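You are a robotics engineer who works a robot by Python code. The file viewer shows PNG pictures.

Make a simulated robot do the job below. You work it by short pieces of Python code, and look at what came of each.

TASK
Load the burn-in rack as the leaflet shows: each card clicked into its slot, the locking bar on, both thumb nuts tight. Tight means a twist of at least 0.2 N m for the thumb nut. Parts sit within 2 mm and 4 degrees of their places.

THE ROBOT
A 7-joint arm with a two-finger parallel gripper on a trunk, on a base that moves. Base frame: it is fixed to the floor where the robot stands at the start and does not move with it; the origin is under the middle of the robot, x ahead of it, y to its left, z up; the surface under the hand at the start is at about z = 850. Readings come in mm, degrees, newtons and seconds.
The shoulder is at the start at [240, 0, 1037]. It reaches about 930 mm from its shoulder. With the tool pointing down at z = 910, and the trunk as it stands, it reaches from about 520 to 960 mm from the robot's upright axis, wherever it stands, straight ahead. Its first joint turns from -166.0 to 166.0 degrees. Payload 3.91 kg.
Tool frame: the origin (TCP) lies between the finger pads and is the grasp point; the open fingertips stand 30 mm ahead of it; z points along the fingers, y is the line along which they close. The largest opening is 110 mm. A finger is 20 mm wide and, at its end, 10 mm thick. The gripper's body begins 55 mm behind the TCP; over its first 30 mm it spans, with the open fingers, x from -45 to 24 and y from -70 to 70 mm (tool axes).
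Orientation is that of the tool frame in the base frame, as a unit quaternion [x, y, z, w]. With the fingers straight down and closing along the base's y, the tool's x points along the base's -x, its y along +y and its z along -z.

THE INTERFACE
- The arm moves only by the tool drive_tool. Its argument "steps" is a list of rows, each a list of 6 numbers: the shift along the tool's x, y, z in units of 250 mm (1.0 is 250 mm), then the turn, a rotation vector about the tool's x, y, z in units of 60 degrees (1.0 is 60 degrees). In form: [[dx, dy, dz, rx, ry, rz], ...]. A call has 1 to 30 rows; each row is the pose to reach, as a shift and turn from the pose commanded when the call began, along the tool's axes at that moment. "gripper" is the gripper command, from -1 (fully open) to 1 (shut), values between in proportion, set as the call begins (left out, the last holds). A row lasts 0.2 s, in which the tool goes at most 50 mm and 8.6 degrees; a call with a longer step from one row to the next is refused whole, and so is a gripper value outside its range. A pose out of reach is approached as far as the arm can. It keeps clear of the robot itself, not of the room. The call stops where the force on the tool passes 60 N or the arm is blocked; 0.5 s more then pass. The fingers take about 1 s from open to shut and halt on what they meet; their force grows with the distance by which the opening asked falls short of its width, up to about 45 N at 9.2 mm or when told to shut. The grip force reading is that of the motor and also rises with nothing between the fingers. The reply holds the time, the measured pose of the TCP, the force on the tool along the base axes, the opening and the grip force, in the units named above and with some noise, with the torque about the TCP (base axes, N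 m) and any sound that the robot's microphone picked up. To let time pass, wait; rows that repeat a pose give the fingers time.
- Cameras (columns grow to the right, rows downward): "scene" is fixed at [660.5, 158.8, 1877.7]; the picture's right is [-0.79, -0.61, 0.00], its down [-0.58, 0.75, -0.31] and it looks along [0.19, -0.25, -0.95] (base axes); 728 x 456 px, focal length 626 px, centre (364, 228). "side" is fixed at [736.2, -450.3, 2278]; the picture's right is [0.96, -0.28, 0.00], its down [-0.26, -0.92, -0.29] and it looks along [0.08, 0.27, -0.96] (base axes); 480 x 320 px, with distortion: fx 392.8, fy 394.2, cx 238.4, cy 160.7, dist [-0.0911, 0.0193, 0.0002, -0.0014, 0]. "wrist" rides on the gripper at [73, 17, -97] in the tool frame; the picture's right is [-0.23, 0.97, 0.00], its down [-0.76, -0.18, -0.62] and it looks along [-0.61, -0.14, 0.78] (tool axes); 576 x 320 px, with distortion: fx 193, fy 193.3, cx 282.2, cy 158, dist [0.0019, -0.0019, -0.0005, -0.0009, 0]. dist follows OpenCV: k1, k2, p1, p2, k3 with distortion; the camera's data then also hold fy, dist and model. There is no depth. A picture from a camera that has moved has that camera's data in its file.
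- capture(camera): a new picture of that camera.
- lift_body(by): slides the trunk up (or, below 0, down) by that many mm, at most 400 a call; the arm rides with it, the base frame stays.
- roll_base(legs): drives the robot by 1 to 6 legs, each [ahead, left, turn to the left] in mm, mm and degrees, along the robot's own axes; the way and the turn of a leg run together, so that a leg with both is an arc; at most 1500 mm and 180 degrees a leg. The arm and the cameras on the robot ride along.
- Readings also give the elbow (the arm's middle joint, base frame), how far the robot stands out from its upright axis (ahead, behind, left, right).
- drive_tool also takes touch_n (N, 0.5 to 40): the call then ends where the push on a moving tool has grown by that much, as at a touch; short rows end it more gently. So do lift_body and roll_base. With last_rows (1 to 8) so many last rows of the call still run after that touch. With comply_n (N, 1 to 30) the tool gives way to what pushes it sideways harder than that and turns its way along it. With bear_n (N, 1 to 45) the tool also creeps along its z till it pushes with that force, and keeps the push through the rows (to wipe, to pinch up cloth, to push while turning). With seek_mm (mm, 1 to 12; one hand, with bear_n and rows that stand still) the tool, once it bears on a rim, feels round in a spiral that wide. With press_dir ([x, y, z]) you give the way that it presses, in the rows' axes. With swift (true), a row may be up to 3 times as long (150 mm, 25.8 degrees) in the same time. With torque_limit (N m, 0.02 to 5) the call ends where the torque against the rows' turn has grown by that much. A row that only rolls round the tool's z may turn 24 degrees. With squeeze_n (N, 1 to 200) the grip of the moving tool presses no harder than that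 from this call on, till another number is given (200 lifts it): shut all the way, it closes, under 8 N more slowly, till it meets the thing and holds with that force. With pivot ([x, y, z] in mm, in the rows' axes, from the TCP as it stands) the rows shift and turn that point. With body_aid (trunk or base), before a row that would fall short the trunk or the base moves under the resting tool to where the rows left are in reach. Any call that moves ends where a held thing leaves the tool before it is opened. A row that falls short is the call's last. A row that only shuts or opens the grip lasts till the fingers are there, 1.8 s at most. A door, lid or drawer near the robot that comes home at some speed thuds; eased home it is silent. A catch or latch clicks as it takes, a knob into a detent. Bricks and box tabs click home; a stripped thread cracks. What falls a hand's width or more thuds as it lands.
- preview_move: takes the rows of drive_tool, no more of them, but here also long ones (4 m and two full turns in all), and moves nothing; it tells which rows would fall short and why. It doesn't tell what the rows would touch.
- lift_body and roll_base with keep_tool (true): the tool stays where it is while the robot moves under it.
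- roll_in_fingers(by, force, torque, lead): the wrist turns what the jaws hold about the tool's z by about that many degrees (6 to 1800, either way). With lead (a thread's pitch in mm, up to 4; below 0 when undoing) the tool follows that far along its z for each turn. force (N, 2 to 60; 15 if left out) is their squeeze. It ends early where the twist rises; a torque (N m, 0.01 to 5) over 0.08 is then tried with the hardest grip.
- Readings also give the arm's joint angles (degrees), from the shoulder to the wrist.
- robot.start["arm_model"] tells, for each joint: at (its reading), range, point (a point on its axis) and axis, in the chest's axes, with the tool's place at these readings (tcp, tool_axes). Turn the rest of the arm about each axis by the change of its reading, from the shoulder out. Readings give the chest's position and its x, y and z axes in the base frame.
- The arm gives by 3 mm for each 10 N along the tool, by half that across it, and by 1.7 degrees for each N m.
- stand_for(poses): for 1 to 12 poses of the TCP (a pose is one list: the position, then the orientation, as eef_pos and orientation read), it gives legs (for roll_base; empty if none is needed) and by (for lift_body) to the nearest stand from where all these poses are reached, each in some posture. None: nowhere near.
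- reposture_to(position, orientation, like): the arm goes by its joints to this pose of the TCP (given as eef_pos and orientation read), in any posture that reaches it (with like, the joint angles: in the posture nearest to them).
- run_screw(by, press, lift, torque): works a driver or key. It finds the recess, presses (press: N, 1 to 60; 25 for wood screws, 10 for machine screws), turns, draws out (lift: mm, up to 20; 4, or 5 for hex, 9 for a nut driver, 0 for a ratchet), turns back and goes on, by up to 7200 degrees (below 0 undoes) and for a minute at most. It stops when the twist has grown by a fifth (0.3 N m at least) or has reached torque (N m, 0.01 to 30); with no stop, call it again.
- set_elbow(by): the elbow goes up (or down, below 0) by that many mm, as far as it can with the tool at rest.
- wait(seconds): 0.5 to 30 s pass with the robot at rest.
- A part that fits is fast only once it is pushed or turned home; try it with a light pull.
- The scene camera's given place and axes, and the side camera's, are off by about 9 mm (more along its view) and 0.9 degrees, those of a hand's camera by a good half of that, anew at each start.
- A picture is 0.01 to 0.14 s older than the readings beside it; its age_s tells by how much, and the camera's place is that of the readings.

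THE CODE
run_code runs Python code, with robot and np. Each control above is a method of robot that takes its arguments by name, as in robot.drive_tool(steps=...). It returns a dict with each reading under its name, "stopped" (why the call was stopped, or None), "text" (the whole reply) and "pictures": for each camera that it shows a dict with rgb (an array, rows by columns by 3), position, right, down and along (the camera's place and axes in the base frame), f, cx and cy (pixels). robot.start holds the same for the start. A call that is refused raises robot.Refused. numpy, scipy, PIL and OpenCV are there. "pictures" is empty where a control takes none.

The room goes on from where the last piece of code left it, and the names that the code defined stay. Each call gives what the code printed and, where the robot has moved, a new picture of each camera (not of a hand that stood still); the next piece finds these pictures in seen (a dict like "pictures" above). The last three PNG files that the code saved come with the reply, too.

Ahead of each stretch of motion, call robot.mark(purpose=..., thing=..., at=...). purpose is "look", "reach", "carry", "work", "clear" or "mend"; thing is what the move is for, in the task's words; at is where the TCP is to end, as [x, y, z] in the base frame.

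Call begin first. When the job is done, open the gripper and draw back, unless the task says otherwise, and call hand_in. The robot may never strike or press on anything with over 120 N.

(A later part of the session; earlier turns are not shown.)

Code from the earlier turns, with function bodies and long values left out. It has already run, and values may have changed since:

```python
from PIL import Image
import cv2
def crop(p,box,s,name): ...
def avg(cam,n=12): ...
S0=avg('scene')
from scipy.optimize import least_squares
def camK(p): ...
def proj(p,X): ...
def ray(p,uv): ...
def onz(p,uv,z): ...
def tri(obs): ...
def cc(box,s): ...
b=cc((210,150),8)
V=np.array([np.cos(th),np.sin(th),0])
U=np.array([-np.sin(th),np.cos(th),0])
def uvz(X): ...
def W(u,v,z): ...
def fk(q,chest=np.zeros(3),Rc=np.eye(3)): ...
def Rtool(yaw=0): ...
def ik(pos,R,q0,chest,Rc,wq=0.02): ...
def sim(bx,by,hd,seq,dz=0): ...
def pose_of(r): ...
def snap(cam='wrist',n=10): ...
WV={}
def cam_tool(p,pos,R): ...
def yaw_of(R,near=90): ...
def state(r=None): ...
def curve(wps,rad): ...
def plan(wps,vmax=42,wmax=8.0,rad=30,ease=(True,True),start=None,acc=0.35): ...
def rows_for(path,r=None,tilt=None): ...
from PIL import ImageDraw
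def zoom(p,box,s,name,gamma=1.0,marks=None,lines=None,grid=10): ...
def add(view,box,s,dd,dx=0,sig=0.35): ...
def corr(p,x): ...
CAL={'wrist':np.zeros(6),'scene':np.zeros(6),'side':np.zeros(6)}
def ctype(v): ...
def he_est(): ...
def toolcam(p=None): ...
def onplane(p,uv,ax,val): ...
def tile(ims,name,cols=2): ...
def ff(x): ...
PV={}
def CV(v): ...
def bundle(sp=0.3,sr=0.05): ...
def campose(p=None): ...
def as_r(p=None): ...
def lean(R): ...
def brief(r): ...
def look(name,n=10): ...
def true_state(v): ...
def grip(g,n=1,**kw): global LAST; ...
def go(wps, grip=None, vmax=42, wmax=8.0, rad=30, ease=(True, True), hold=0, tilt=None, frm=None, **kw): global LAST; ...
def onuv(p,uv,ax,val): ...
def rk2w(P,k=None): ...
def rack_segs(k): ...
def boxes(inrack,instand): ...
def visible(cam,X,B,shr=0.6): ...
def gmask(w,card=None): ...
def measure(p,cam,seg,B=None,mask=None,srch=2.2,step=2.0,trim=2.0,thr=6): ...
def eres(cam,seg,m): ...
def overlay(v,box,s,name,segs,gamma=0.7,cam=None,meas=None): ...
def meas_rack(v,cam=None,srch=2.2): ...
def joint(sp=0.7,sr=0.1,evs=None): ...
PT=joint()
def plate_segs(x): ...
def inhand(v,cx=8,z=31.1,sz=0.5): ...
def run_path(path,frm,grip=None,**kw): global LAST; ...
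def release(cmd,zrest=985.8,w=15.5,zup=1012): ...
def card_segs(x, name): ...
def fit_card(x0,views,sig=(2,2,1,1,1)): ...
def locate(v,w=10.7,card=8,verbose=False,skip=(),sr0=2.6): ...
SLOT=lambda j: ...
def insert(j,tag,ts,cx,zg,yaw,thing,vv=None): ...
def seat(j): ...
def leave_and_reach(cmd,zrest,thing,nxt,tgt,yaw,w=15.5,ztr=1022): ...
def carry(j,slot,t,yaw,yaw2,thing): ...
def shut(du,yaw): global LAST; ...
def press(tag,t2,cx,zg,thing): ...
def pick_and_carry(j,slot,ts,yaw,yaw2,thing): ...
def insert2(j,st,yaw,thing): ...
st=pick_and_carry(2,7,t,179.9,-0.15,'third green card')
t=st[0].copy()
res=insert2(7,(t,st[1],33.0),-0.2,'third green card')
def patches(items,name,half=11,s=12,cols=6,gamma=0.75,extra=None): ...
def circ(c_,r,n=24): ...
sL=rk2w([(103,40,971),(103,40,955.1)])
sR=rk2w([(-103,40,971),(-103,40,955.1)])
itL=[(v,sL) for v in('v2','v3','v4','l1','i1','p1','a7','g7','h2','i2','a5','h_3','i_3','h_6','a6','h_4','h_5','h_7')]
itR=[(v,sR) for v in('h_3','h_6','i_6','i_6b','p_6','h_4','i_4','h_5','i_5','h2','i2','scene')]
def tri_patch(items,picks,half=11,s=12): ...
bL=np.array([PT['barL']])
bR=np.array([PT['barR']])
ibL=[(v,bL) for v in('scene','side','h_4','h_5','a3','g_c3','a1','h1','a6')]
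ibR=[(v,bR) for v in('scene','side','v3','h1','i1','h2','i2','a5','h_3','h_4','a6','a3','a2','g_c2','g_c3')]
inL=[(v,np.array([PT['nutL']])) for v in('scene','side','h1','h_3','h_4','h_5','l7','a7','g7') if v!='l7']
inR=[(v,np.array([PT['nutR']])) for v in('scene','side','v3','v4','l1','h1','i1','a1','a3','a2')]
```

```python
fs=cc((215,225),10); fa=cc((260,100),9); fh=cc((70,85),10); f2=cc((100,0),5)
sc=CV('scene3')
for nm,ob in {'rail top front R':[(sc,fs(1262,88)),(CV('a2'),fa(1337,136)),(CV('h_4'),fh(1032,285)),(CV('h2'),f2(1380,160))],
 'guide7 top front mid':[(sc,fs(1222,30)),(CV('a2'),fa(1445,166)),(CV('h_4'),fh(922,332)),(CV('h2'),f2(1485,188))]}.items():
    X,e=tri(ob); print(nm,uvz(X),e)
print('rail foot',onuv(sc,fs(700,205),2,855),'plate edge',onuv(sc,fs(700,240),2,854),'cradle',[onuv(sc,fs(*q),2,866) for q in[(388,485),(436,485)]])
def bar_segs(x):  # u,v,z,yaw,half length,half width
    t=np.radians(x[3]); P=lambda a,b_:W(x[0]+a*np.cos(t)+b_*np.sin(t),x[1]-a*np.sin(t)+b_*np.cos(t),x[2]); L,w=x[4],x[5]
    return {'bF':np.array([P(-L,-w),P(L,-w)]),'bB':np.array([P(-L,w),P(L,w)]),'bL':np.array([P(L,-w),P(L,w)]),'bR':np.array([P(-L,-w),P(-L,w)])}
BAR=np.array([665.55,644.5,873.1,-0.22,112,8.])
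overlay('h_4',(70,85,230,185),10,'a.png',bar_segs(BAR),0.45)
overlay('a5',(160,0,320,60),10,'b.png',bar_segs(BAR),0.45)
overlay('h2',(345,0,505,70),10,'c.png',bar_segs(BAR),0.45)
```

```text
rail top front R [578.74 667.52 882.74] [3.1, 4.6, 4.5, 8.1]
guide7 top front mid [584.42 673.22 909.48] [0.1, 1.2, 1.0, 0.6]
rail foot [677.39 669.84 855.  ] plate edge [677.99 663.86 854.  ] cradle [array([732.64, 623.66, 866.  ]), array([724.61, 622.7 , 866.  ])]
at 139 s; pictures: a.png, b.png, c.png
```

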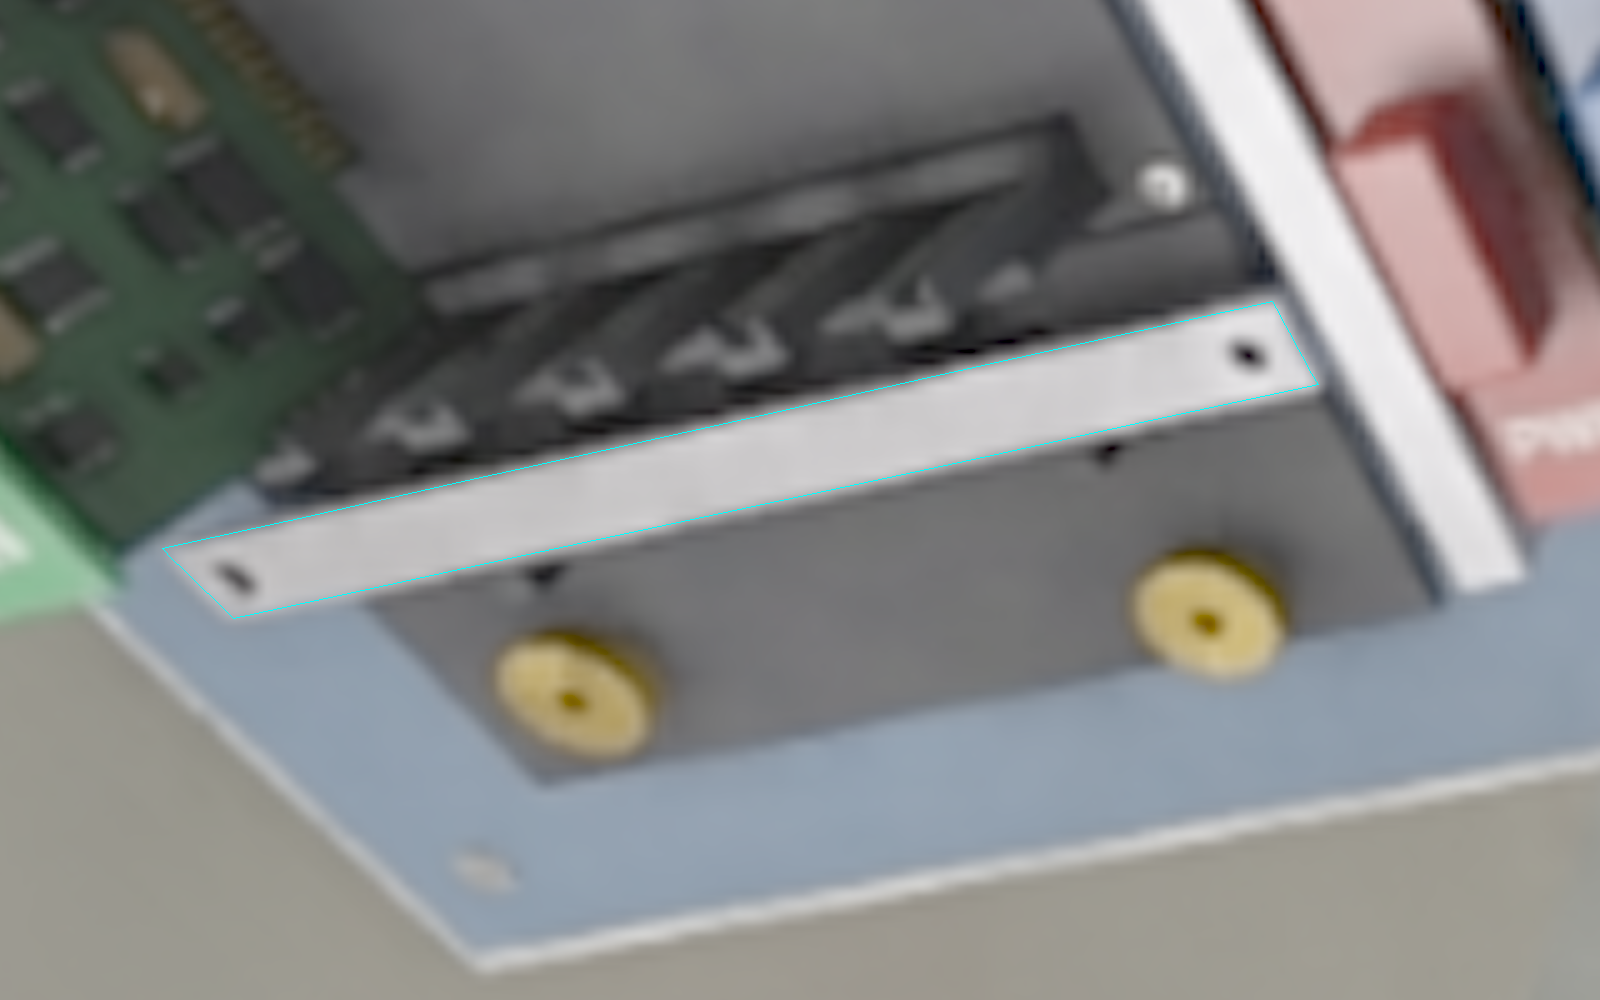

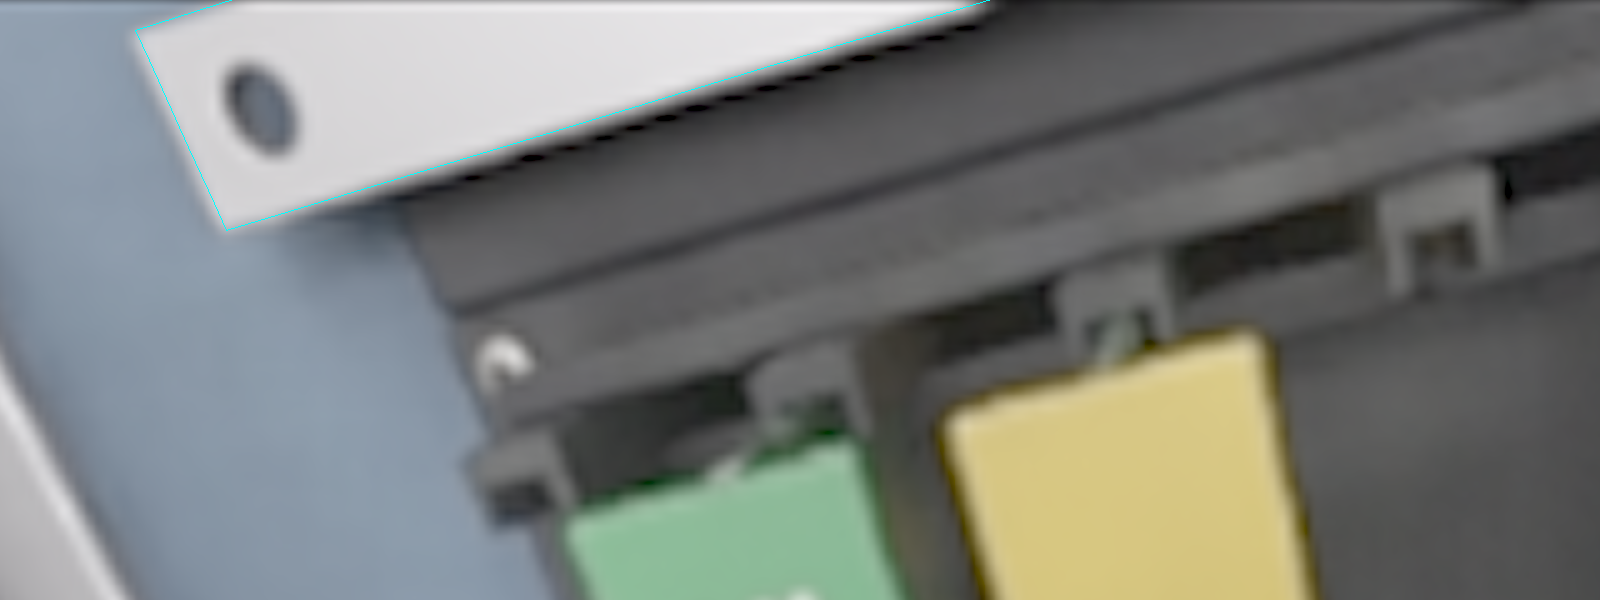

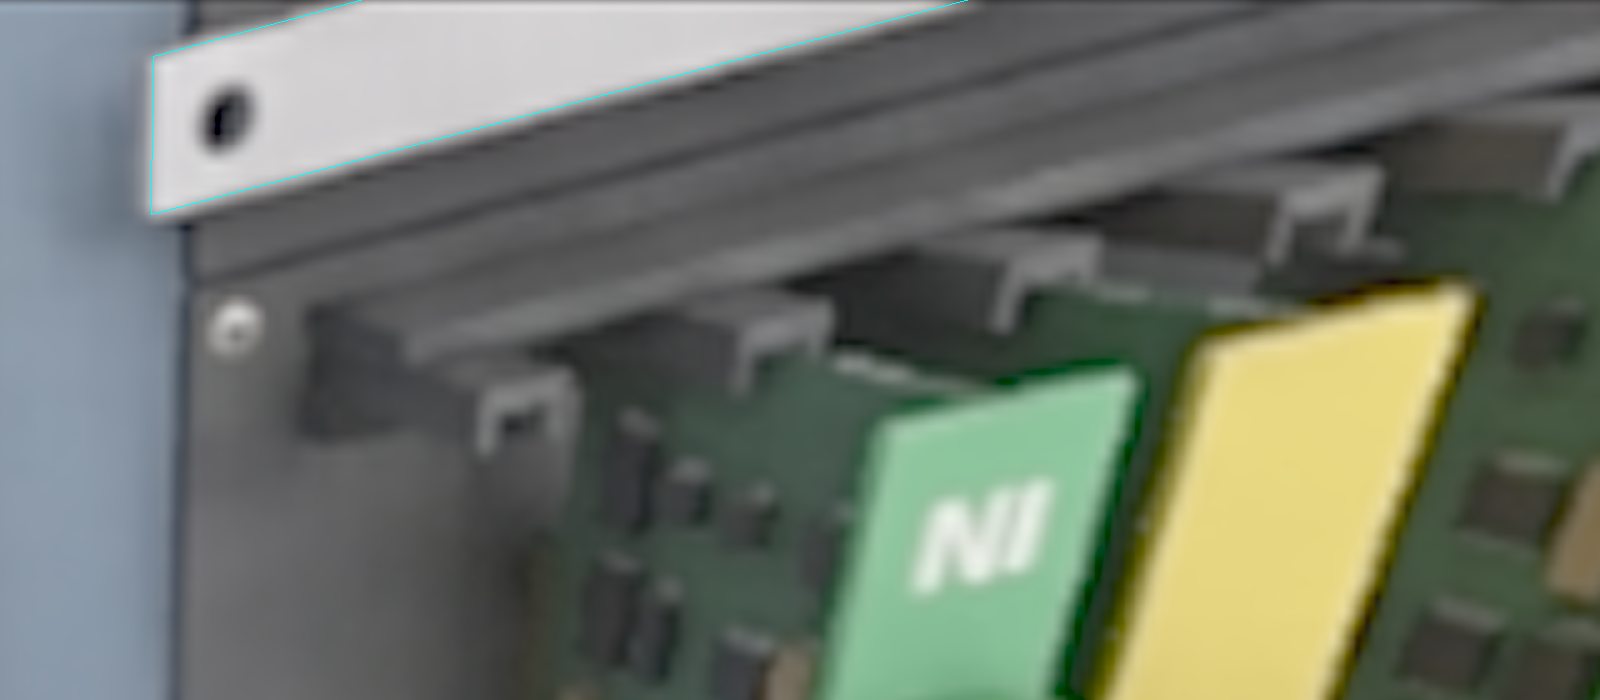

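```python
tc=toolcam(); w=15.9
L=[]
for s in(1,-1):
    L.append(proj(tc,[(9.6,s*(w/2+1.4),30),(9.6,s*(w/2+11),30),(9.6,s*(w/2+11),4),(9.6,s*(w/2+16),4),(9.6,s*(w/2+16),-10),(9.6,s*(w/2+16),-30)]))
    L.append(proj(tc,[(9.6,s*(w/2+12),-10),(9.6,s*(w/2+20),-10)]))
zoom(WV['a3'],(225,100,355,200),11,'a.png',0.6,lines=L)
```

```text
at 139 s; pictures: a.png
```

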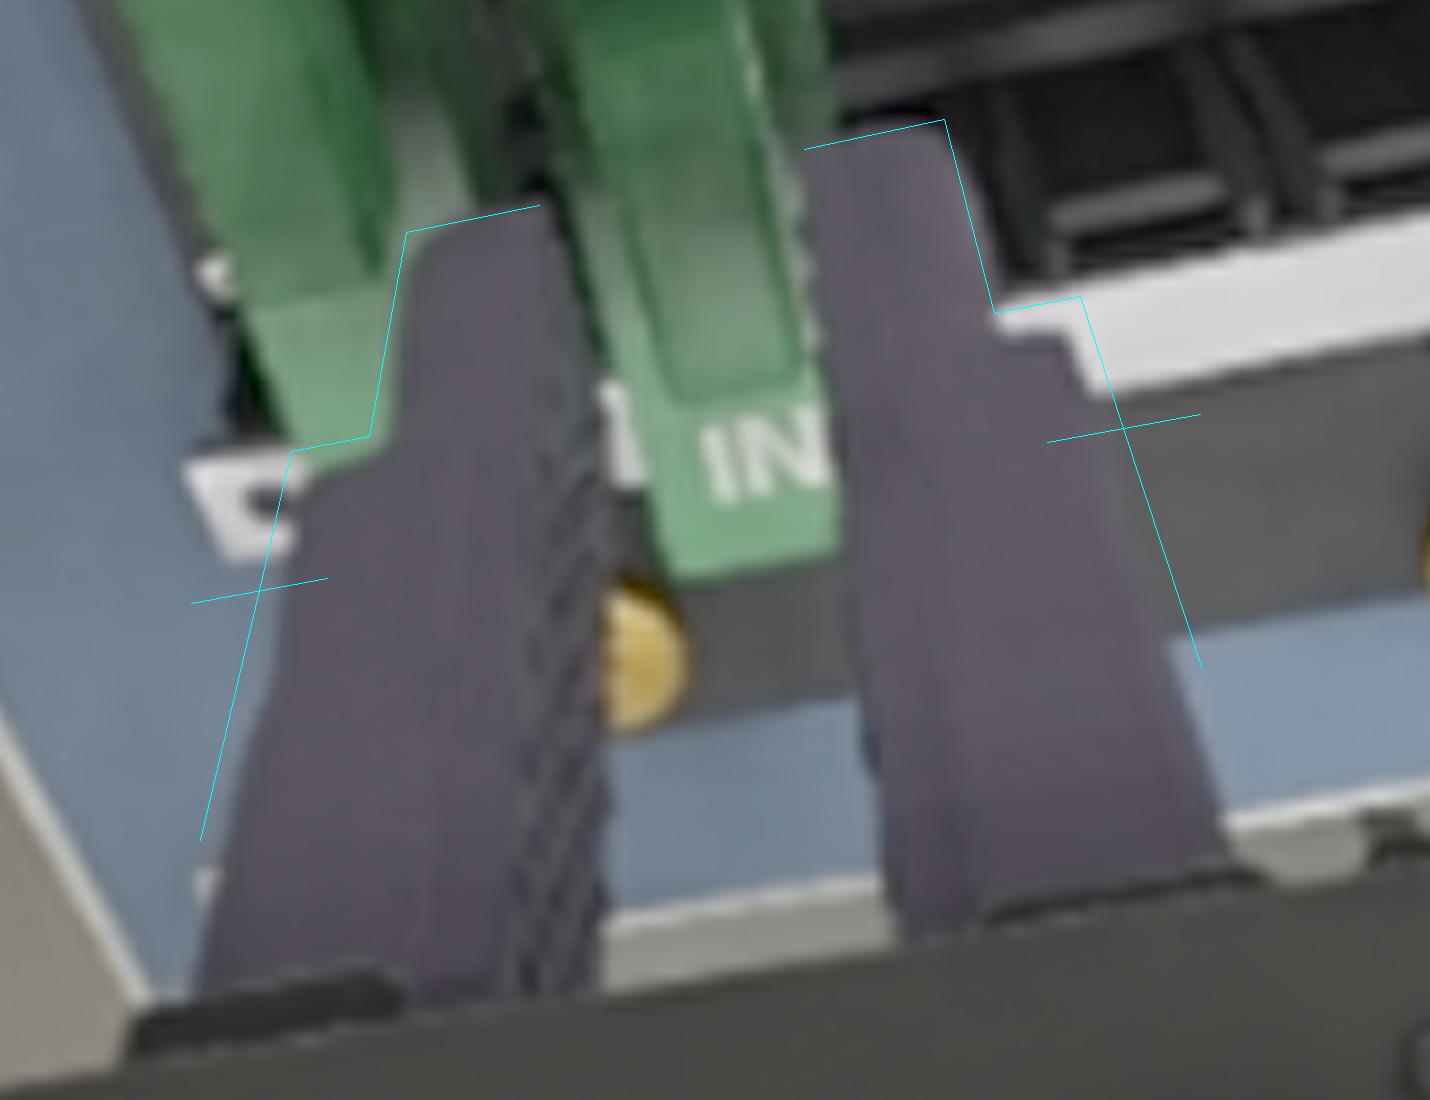

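```python
cmd=res[0]; p=cmd.copy(); p[2]=res[1][2]; top=cmd.copy(); top[2]=1006
robot.mark(purpose='clear',thing='third green card',at=list(W(*top[:3])))
run_path([p,p,p,p+[0,0,7,0],top],cmd,grip=15.5); seat(7)
robot.mark(purpose='reach',thing='locking bar',at=list(W(665.5,644.5,898)))
go([(None,None,1024,None),(600,660,1024,75),(665.3,644.5,985,89.8),(665.3,644.5,948,89.8)],grip=22,vmax=38,wmax=8.4,rad=[12,40,20]); look('ab',16)
WV['scene4']=snap('scene',16)
overlay('ab',(130,0,450,190),5,'a.png',bar_segs(BAR),0.6)
```

```text
t 140.7 CAM [ 309.03  687.48 1007.22    0.04] lean [-0.01 -0.04] | read [ 308.22  686.45 1007.4     0.21] F [-0.15 -0.42  0.8 ] T [-0.02  0.01 -0.02] w 15.7 gf 0.0 stop None
   q [13.4, 103.3, 77.3, 93.0, 75.6, 101.6, 116.4] elbow [ 606.  499. 1132.] {}
t 144.2 CAM [663.8  644.65 949.51  89.72] lean [0.23 0.18] | read [664.96 644.88 949.2   89.65] F [-0.35  0.22 -0.1 ] T [-0.01  0.    0.01] w 21.6 gf 0.0 stop None
   q [-30.4, 100.6, 82.2, 100.0, 78.4, 95.6, 65.2] elbow [ 782.  306. 1112.] {}
at 144 s; pictures: scene, wrist, side, a.png
```

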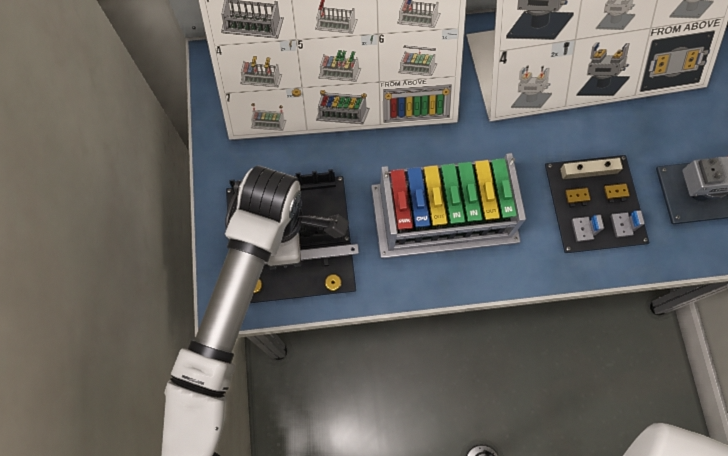

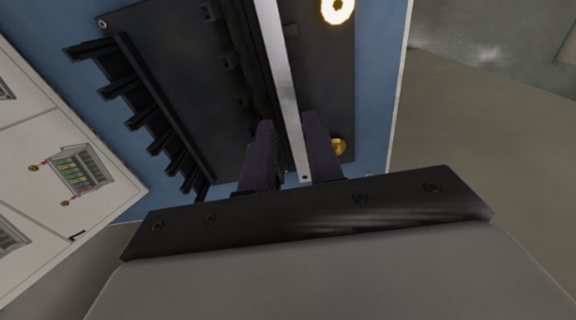

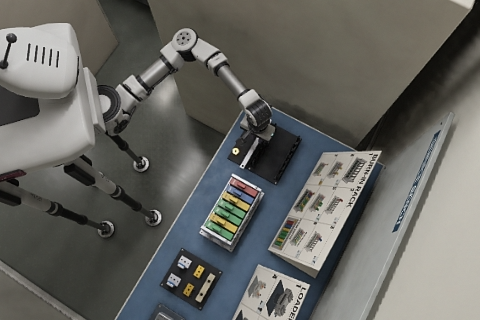

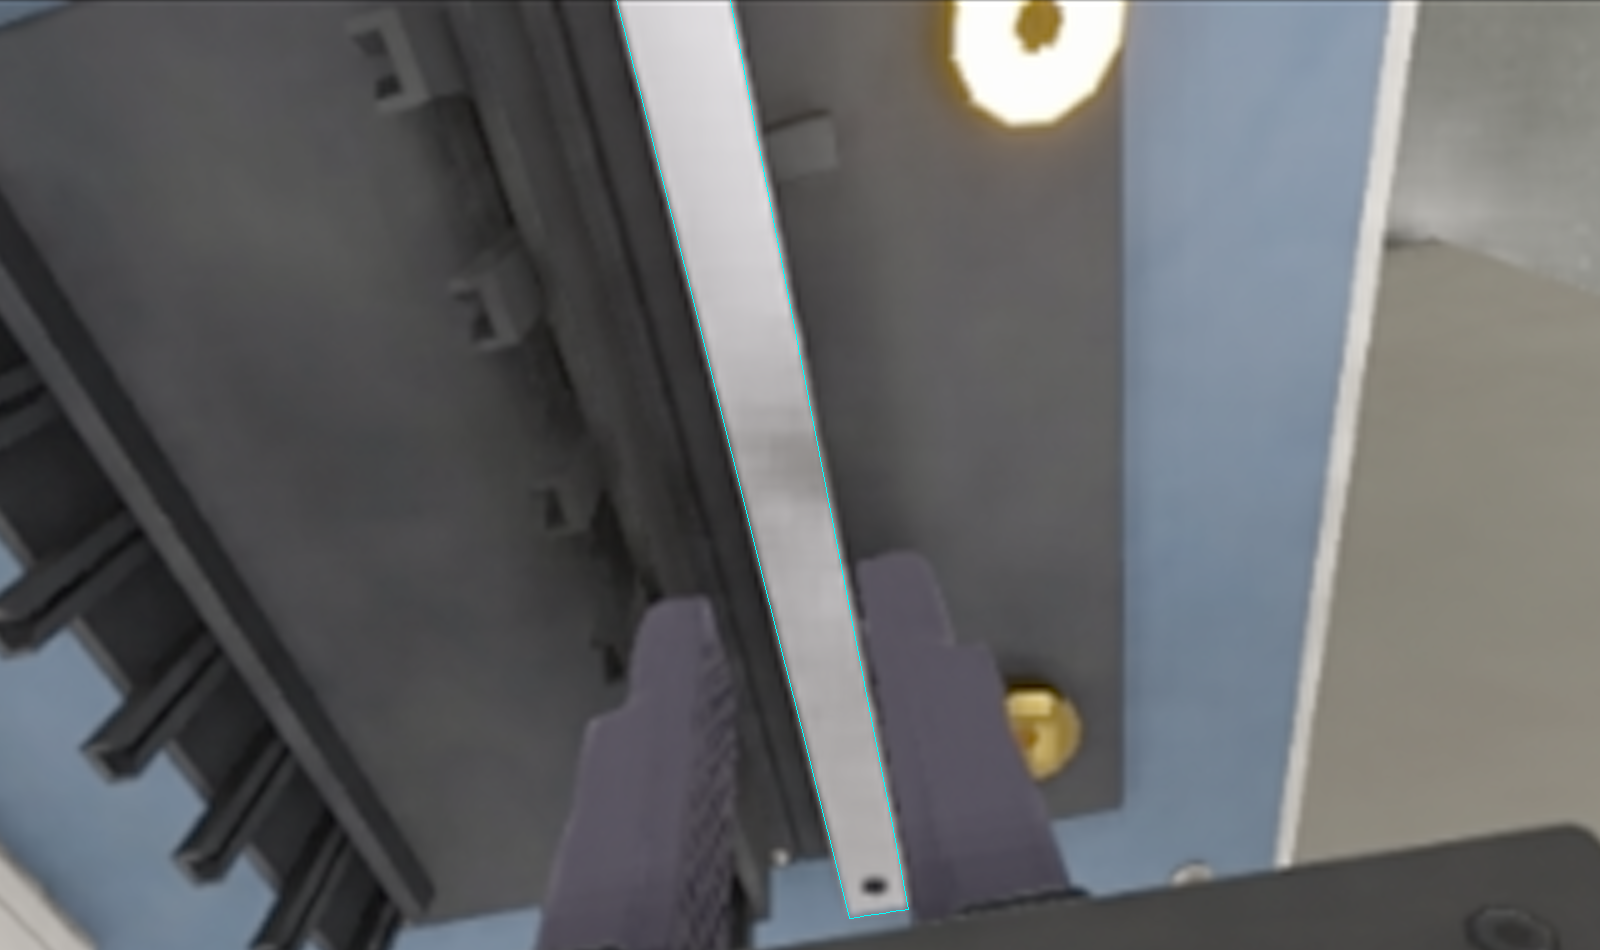

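```python
def locate_pts(v,pts,segs=None,w=22,sp=1.0,sr=0.06,mask=None,B=None):
    base=corr(WV[v],CAL['wrist']); x=np.zeros(6); mk=gmask(w) if mask is None else mask; M={}
    for srch in(2.6,1.5):
        cam=corr(base,x)
        if segs: M={n:measure(WV[v],cam,s,B,mk,srch) for n,s in segs.items()}; M={n:m for n,m in M.items() if m is not None}
        def f(x):
            cam=corr(base,x)
            return np.concatenate([(proj(cam,X)[0]-uv)/0.35 for X,uv in pts]+[eres(cam,segs[n],m)/(0.25*max(1,len(m[0])/3)**.5) for n,m in M.items()]+[x/np.r_[[sp]*3,[sr]*3]])
        s=least_squares(f,x); x=s.x
    PV[v]=x; t=true_state(v); print(v,'vision',t,'corr',x,'pt res',(s.fun[:2*len(pts)]*0.35).round(1),{n:round(float(np.median(eres(CV(v),segs[n],m))),2) for n,m in M.items()}); return t
PT['ssFL']=tri([(CV('scene'),b(179,806)),(CV('ab'),cc((130,0),5)(781,857))])[0]
it=[('ab',np.array([PT[n]])) for n in('nutR','barL','ssBR','nutL')]
bx=patches(it,'a.png',half=16,s=12,cols=4)
tile([zoom(WV['ab'],(270,10,310,50),16,None,0.45),zoom(S0,(314,250,338,274),27,None,0.45)],'b.png')
zoom(WV['scene4'],(372,145,532,265),10,'c.png',0.8)
```

```text
at 144 s; pictures: a.png, b.png, c.png
```

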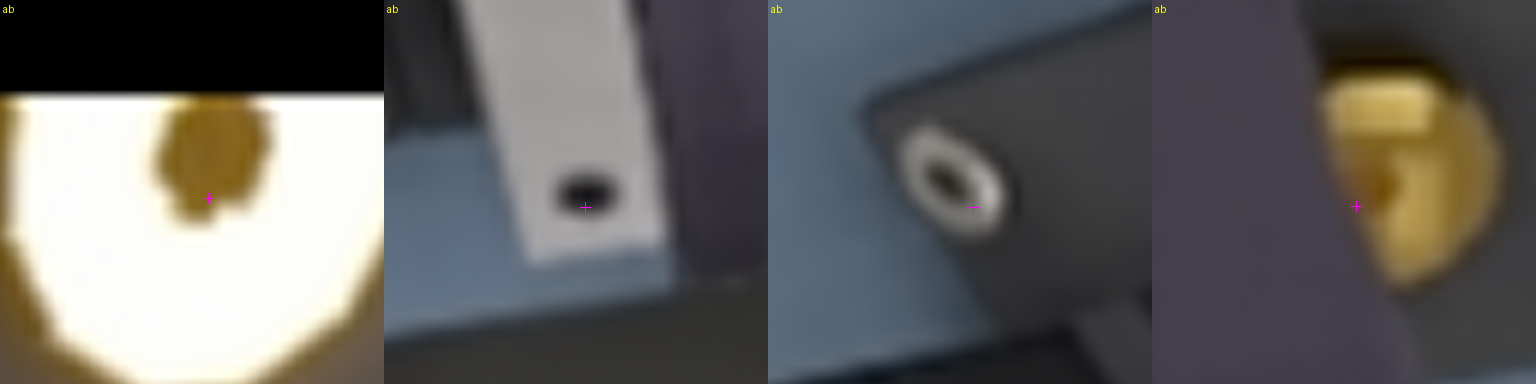

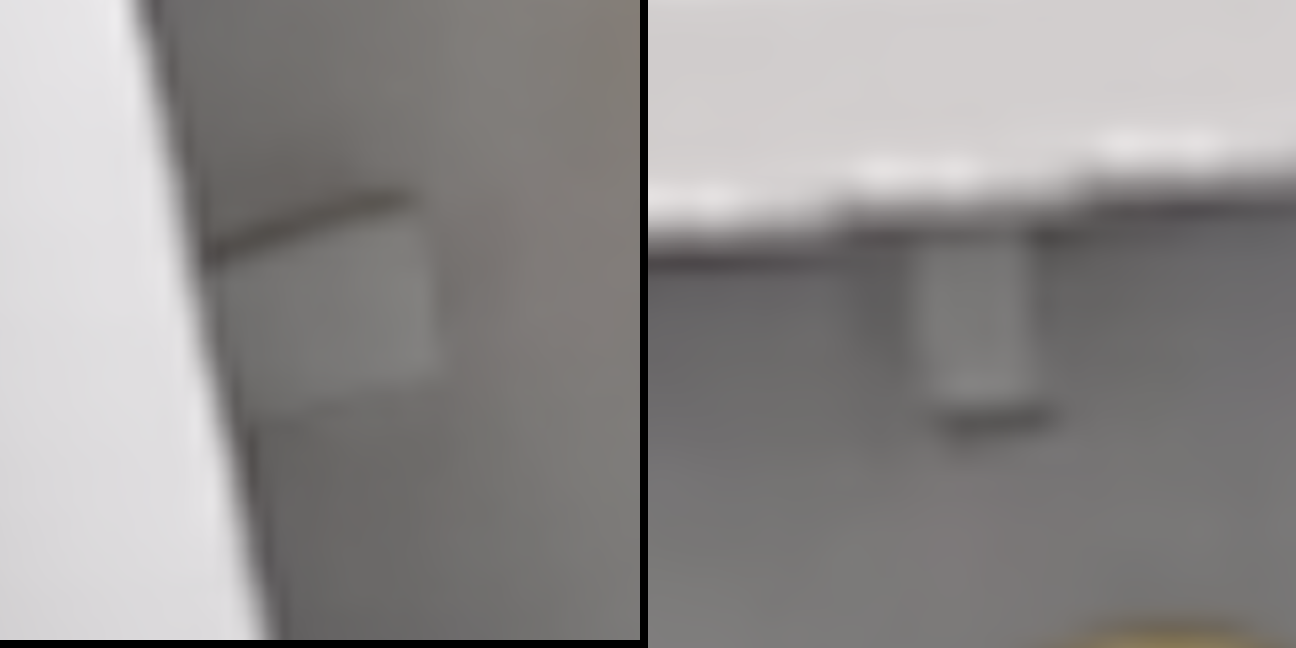

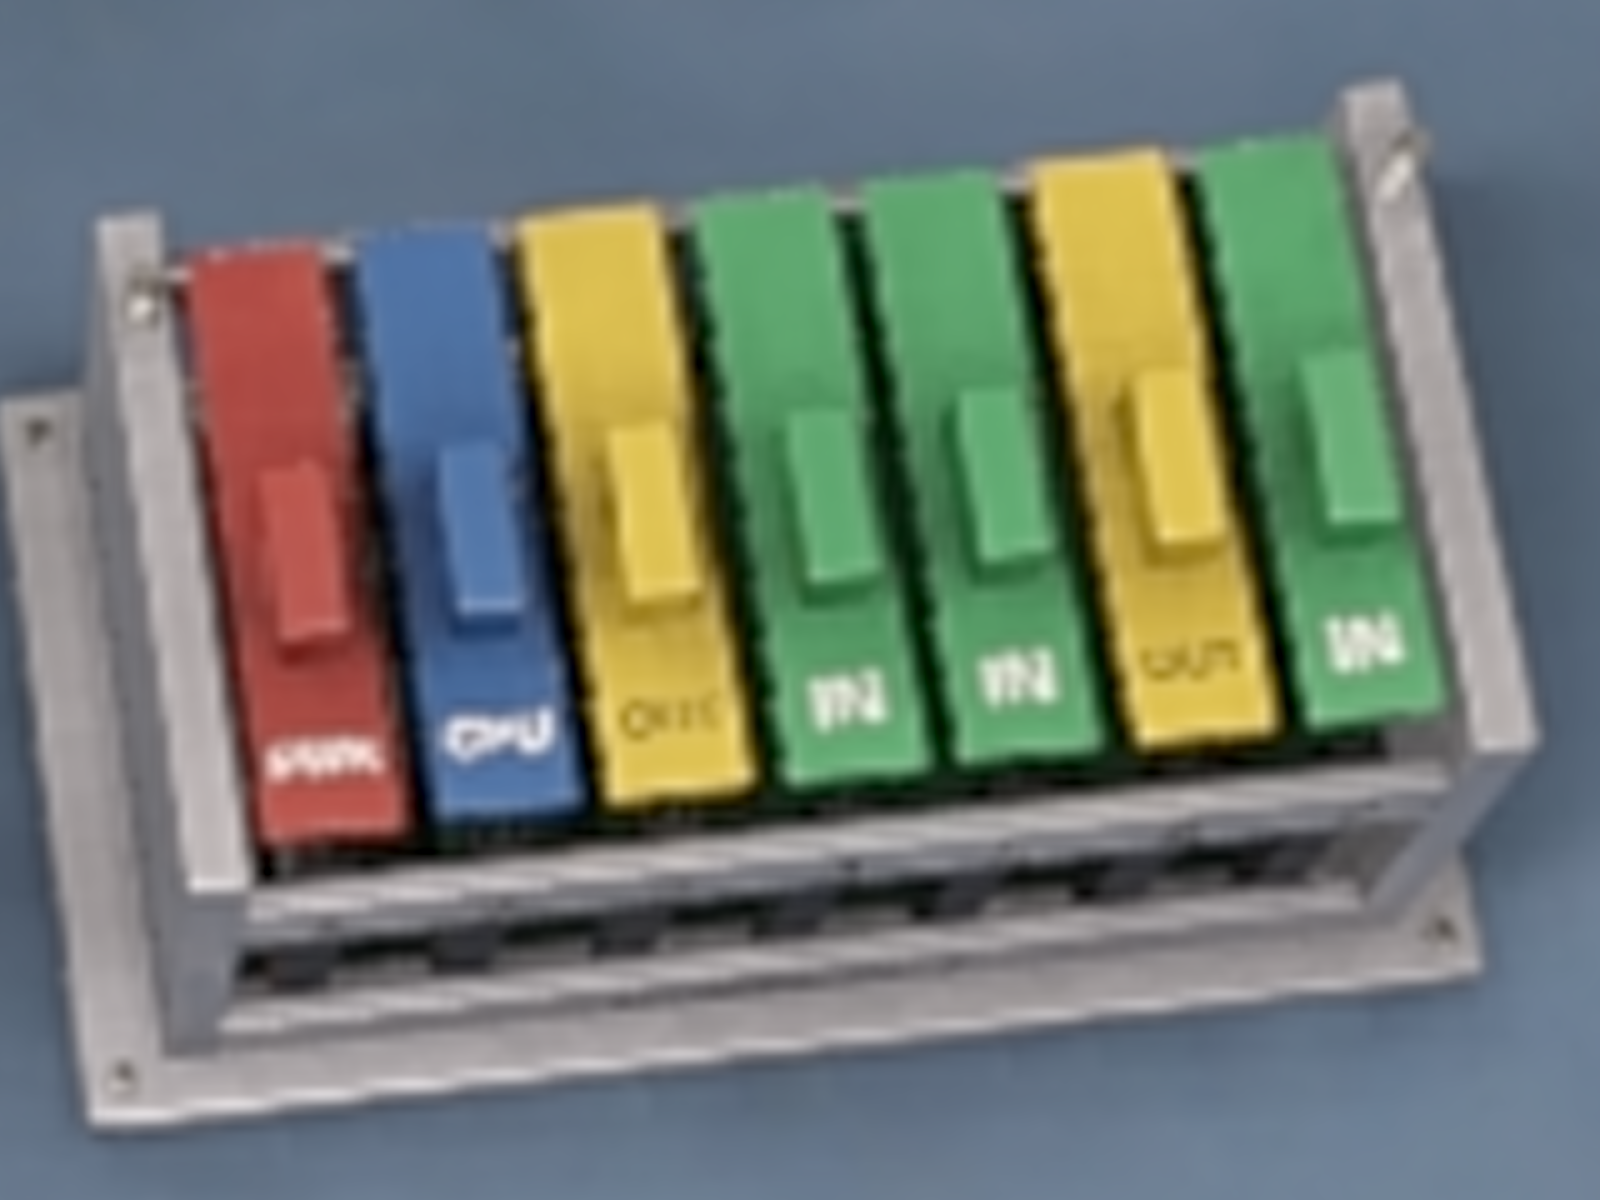

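```python
pk=lambda i,q:np.array(cc(bx[i][:2],12)(*q))
ts=locate_pts('ab',[(PT['nutR'],pk(0,(213,152))),(PT['barL'],pk(1,(202,193))),(PT['ssBR'],pk(2,(183,181)))],{k:s for k,s in bar_segs(BAR).items() if k in('bF','bB')})
for qa,qs in(((441,373),(280,412)),((418,208),(392,403))):
    X,e=tri([(CV('ab'),cc((270,10),16)(*qa)),(CV('scene'),cc((314,250),27)(*qs))]); print(uvz(X),e)
print(onuv(CV('ab'),pk(1,(202,193)),2,873.3),onuv(CV('ab'),pk(0,(213,152)),2,868.2))
```

```text
ab vision [665.76 644.94 949.25  89.66   0.26   0.17] corr [ 0.25  1.31  1.43  0.03  0.03 -0.05] pt res [-0.2  0.4  0.   0.2  0.  -0.4] {'bF': 0.0, 'bB': -0.1}
[613.05 624.74 862.45] [0.1, 0.1]
[605.93 624.56 862.17] [0.2, 0.2]
[768.43 644.84 873.3 ] [601.41 592.25 868.2 ]
at 144 s; pictures: none, as the robot has not moved
```

```python
ims=[]
for v,X in(('a6',PT['barR']),('a3',PT['barR']),('h1',PT['barR']),('h_5',PT['barL']),('h_4',PT['barL']),('scene',PT['barL'])):
    cam=CV(v); c0=proj(cam,X)[0]; box=(int(c0[0])-14,int(c0[1])-16,int(c0[0])+14,int(c0[1])+12); mk=[]
    for dz in(0,5,8,11):
        S=bar_segs(BAR-[0,0,dz,0,0,0]); s=S['bB'] if v!='scene' else S['bF']; e=s[0] if X is PT['barR'] else s[1]; dd=(s[1]-s[0])/224*(1 if X is PT['barR'] else -1)
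        mk+=list(proj(cam,[e,e+dd*4]))
    ims.append(zoom(WV[v],box,19,None,0.55,marks=mk))
tile(ims,'a.png',3)
```

```text
at 144 s; pictures: a.png
```

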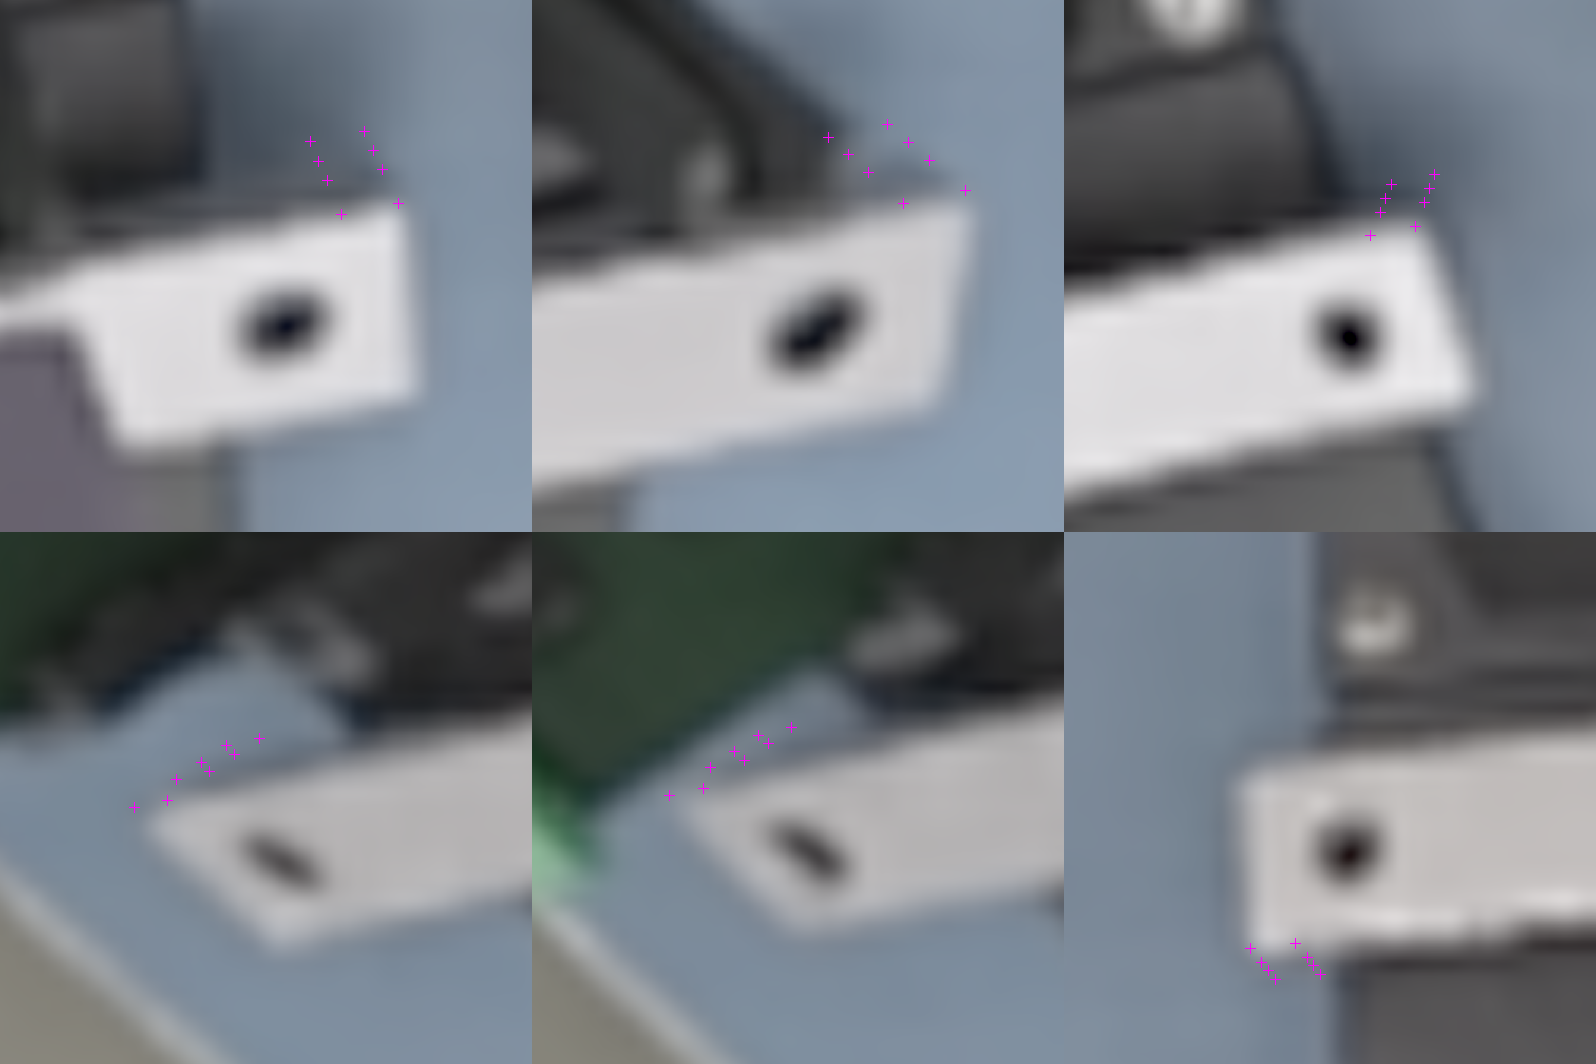

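```python
frm=ts.copy(); frm[4:]*=0.7
robot.mark(purpose='reach',thing='locking bar',at=list(W(665.55,644.4,897.7)))
go([(665.55,644.4,942,89.75),(665.55,644.4,897.7,89.75)],vmax=5,rad=3,frm=frm,touch_n=4); look('gb',16)
overlay('gb',(130,0,450,190),5,'a.png',bar_segs(BAR),0.55)
```

```text
t 147.1 CAM [667.08 644.09 896.18  89.64] lean [-0.23  0.06] | read [666.93 643.45 896.3   89.65] F [ 0.57 -0.01 -0.4 ] T [ 0.03 -0.06  0.02] w 21.6 gf 0.1 stop None
   q [-30.9, 96.8, 86.6, 101.7, 82.5, 91.7, 64.9] elbow [ 789.  302. 1084.] {}
at 147 s; pictures: scene, wrist, side, a.png
```

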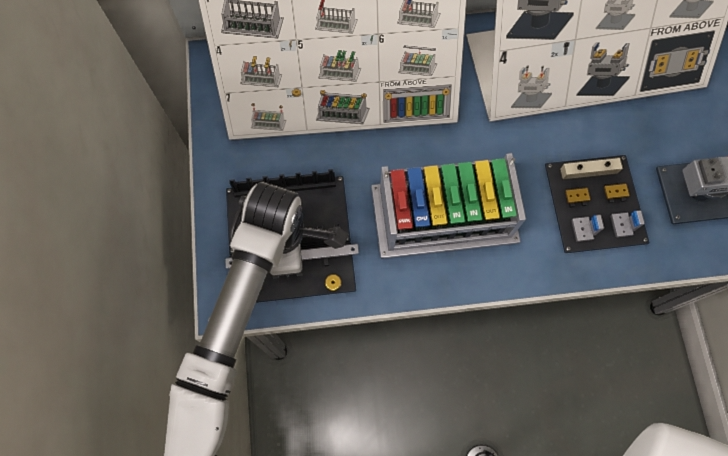

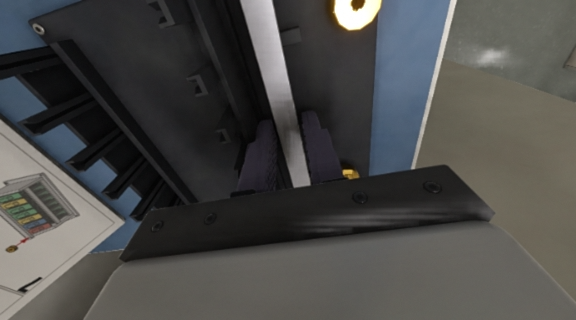

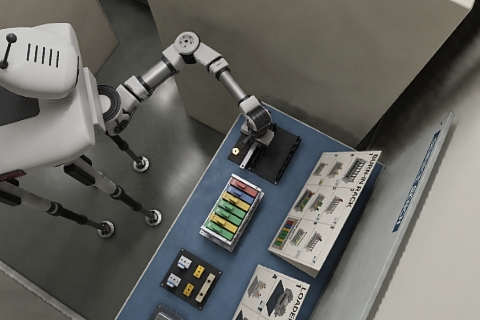

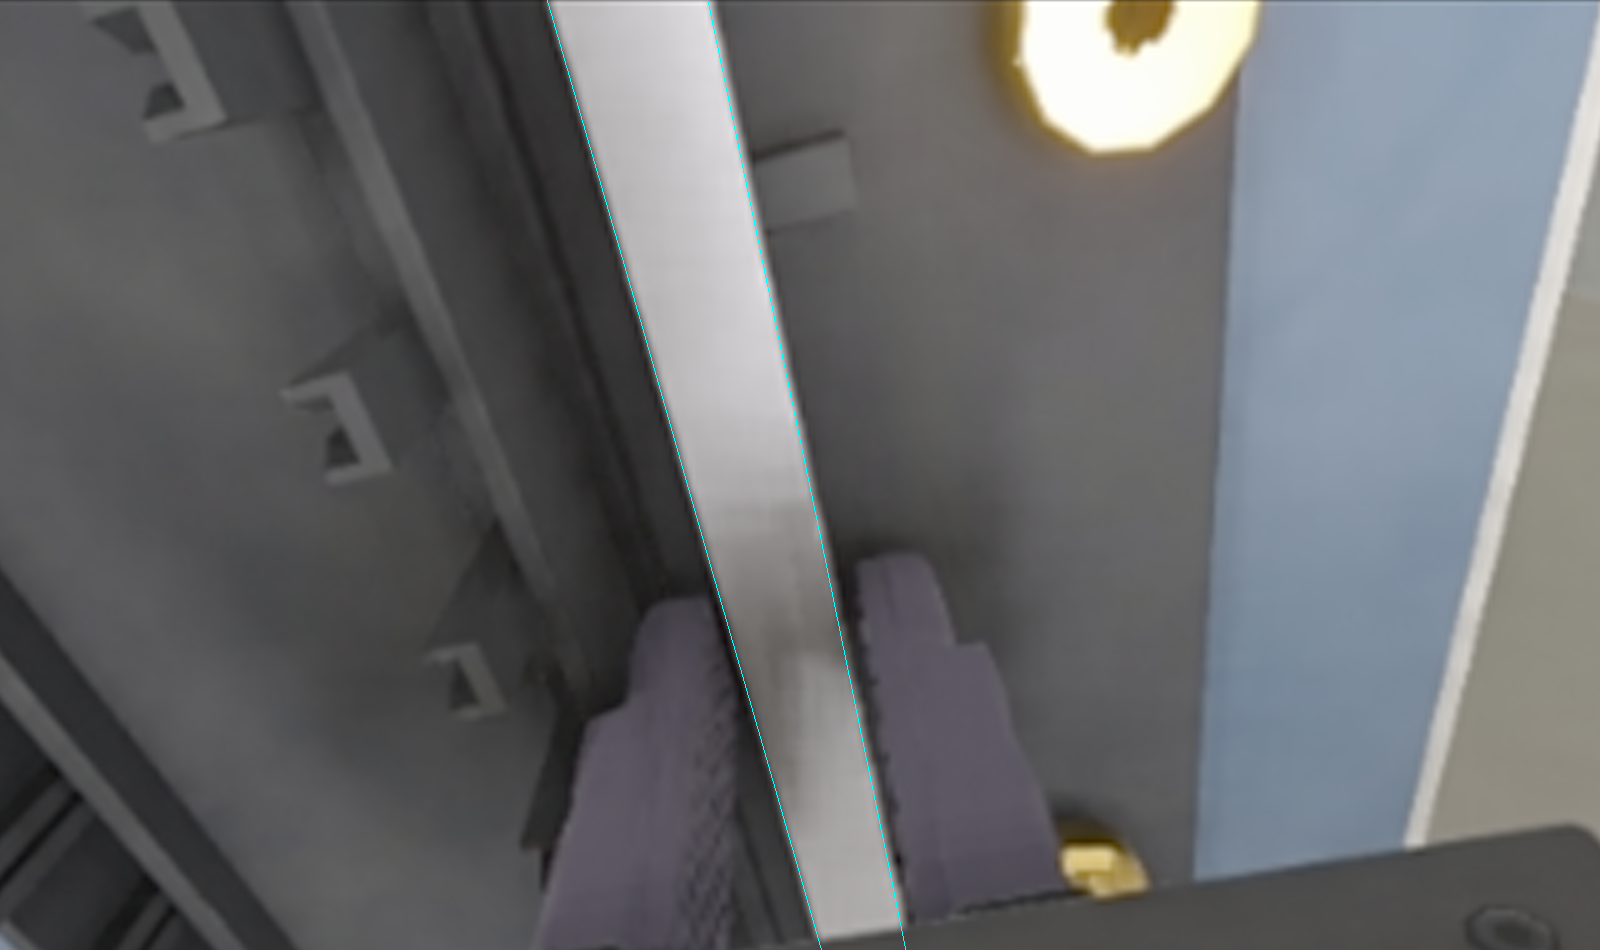

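```python
g5=cc((130,0),5); ca=CV('ab')
REF=[((428,97),(226,122),909.5),((508,342),(392,470),909.5),((483,280),(346,371),909.5),((578,527),(506,712),909.5),((558,477),(472,643),909.5),((831,116),(845,138),866),((838,167),(858,206),866),((1003,126),(1094,152),868.2),((1052,123),(1150,149),868.2)]
RP=[(onz(ca,g5(*a),z),np.array(g5(*b_))) for a,b_,z in REF]
print([uvz(X).round(1).tolist() for X,_ in RP])
bx=patches([('gb',np.array([PT['ssBR']]))],'a.png',half=16,s=12,cols=1)
tb=locate_pts('gb',RP,{k:s for k,s in bar_segs(BAR).items() if k in('bF','bB')})
```

```text
[[589.1, 673.3, 909.5], [617.2, 674.8, 909.5], [609.2, 675.0, 909.5], [644.9, 674.7, 909.5], [636.7, 674.9, 909.5], [605.6, 624.6, 866.0], [612.6, 624.8, 866.0], [613.0, 598.5, 868.2], [614.3, 590.9, 868.2]]
gb vision [667.44 644.72 896.64  89.6   -0.2   -0.01] corr [-0.6   0.62 -0.05  0.02 -0.03 -0.08] pt res [ 1.2 -1.  -1.6 -0.2 -1.1  2.6 -1.3 -1.3 -0.8  0.2  0.6  0.3 -0.2  0.4 -2.   0.2  0.3 -0. ] {'bF': -0.49, 'bB': -0.69}
at 147 s; pictures: a.png
```

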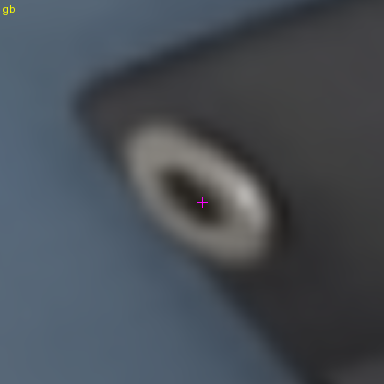

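```python
def ortho(v,c_,R_,res=0.2,cam=None):
    cam=cam or CV(v); g=np.arange(-R_,R_+1e-6,res); A,B_=np.meshgrid(g,g)
    X=c_+np.outer(-A.ravel(),U)+np.outer(-B_.ravel(),V); q=proj(cam,X).astype(np.float32).reshape(len(g),len(g),2)
    return cv2.remap(WV[v]['flt'].astype(np.float32),q[...,0],q[...,1],cv2.INTER_CUBIC,borderMode=cv2.BORDER_REPLICATE)
def match(v0,v1,c_,R_=7,S_=3,res=0.2):
    a=ortho(v0,c_,R_,res).mean(2); b_=ortho(v1,c_,R_+S_,res).mean(2)
    hp=lambda im:cv2.GaussianBlur(im,(0,0),2)
    m=cv2.matchTemplate(hp(b_),hp(a),cv2.TM_CCOEFF_NORMED); j,i=np.unravel_index(m.argmax(),m.shape)
    def sub(l,c0,r): return 0.5*(l-r)/(l-2*c0+r)
    di=sub(*m[j,i-1:i+2]) if 0<i<m.shape[1]-1 else 0; dj=sub(*m[j-1:j+2,i]) if 0<j<m.shape[0]-1 else 0
    d_=np.array([i+di,j+dj])*res-S_; X1=c_-d_[0]*U-d_[1]*V
    return proj(CV(v1),X1)[0],-d_,m.max()
PV.pop('gb')
feat=[(W(585.5,677,909.5),5,'g7'),(W(613,678,909.5),7,'g6'),(W(641,678,909.5),7,'g5'),(W(609,626,866),6,'cradle'),(W(611,592.4,868.2),8,'nut'),(PT['ssBR'],6,'screw')]
RP=[];ims=[]
for X,R_,n in feat:
    q,d_,sc_=match('ab','gb',X,R_); print(n,d_,round(float(sc_),3)); RP.append((X,q))
    ims+=[Image.fromarray((np.clip(ortho(v,X,12,0.1)/255,0,1)**0.55*255).astype(np.uint8)) for v in('ab','gb')]
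tile(ims,'a.png',6)
tb=locate_pts('gb',RP[1:],{k:s for k,s in bar_segs(BAR).items() if k in('bF','bB')})
```

```text
g7 [-0.57 -0.25] 0.882
g6 [-0.34 -0.1 ] 0.782
g5 [-0.26 -0.15] 0.598
cradle [-0.59 -0.49] 0.981
nut [-0.49 -0.35] 0.997
screw [-0.62 -0.35] 0.953
gb vision [667.58 644.41 895.91  89.64  -0.23   0.08] corr [-0.14  0.24  0.56  0.01  0.02  0.01] pt res [ 0.  -0.2 -0.  -0.2 -0.2  0.3  0.1  0.  -0.2  0.3] {'bF': 0.0, 'bB': -0.1}
at 147 s; pictures: a.png
```

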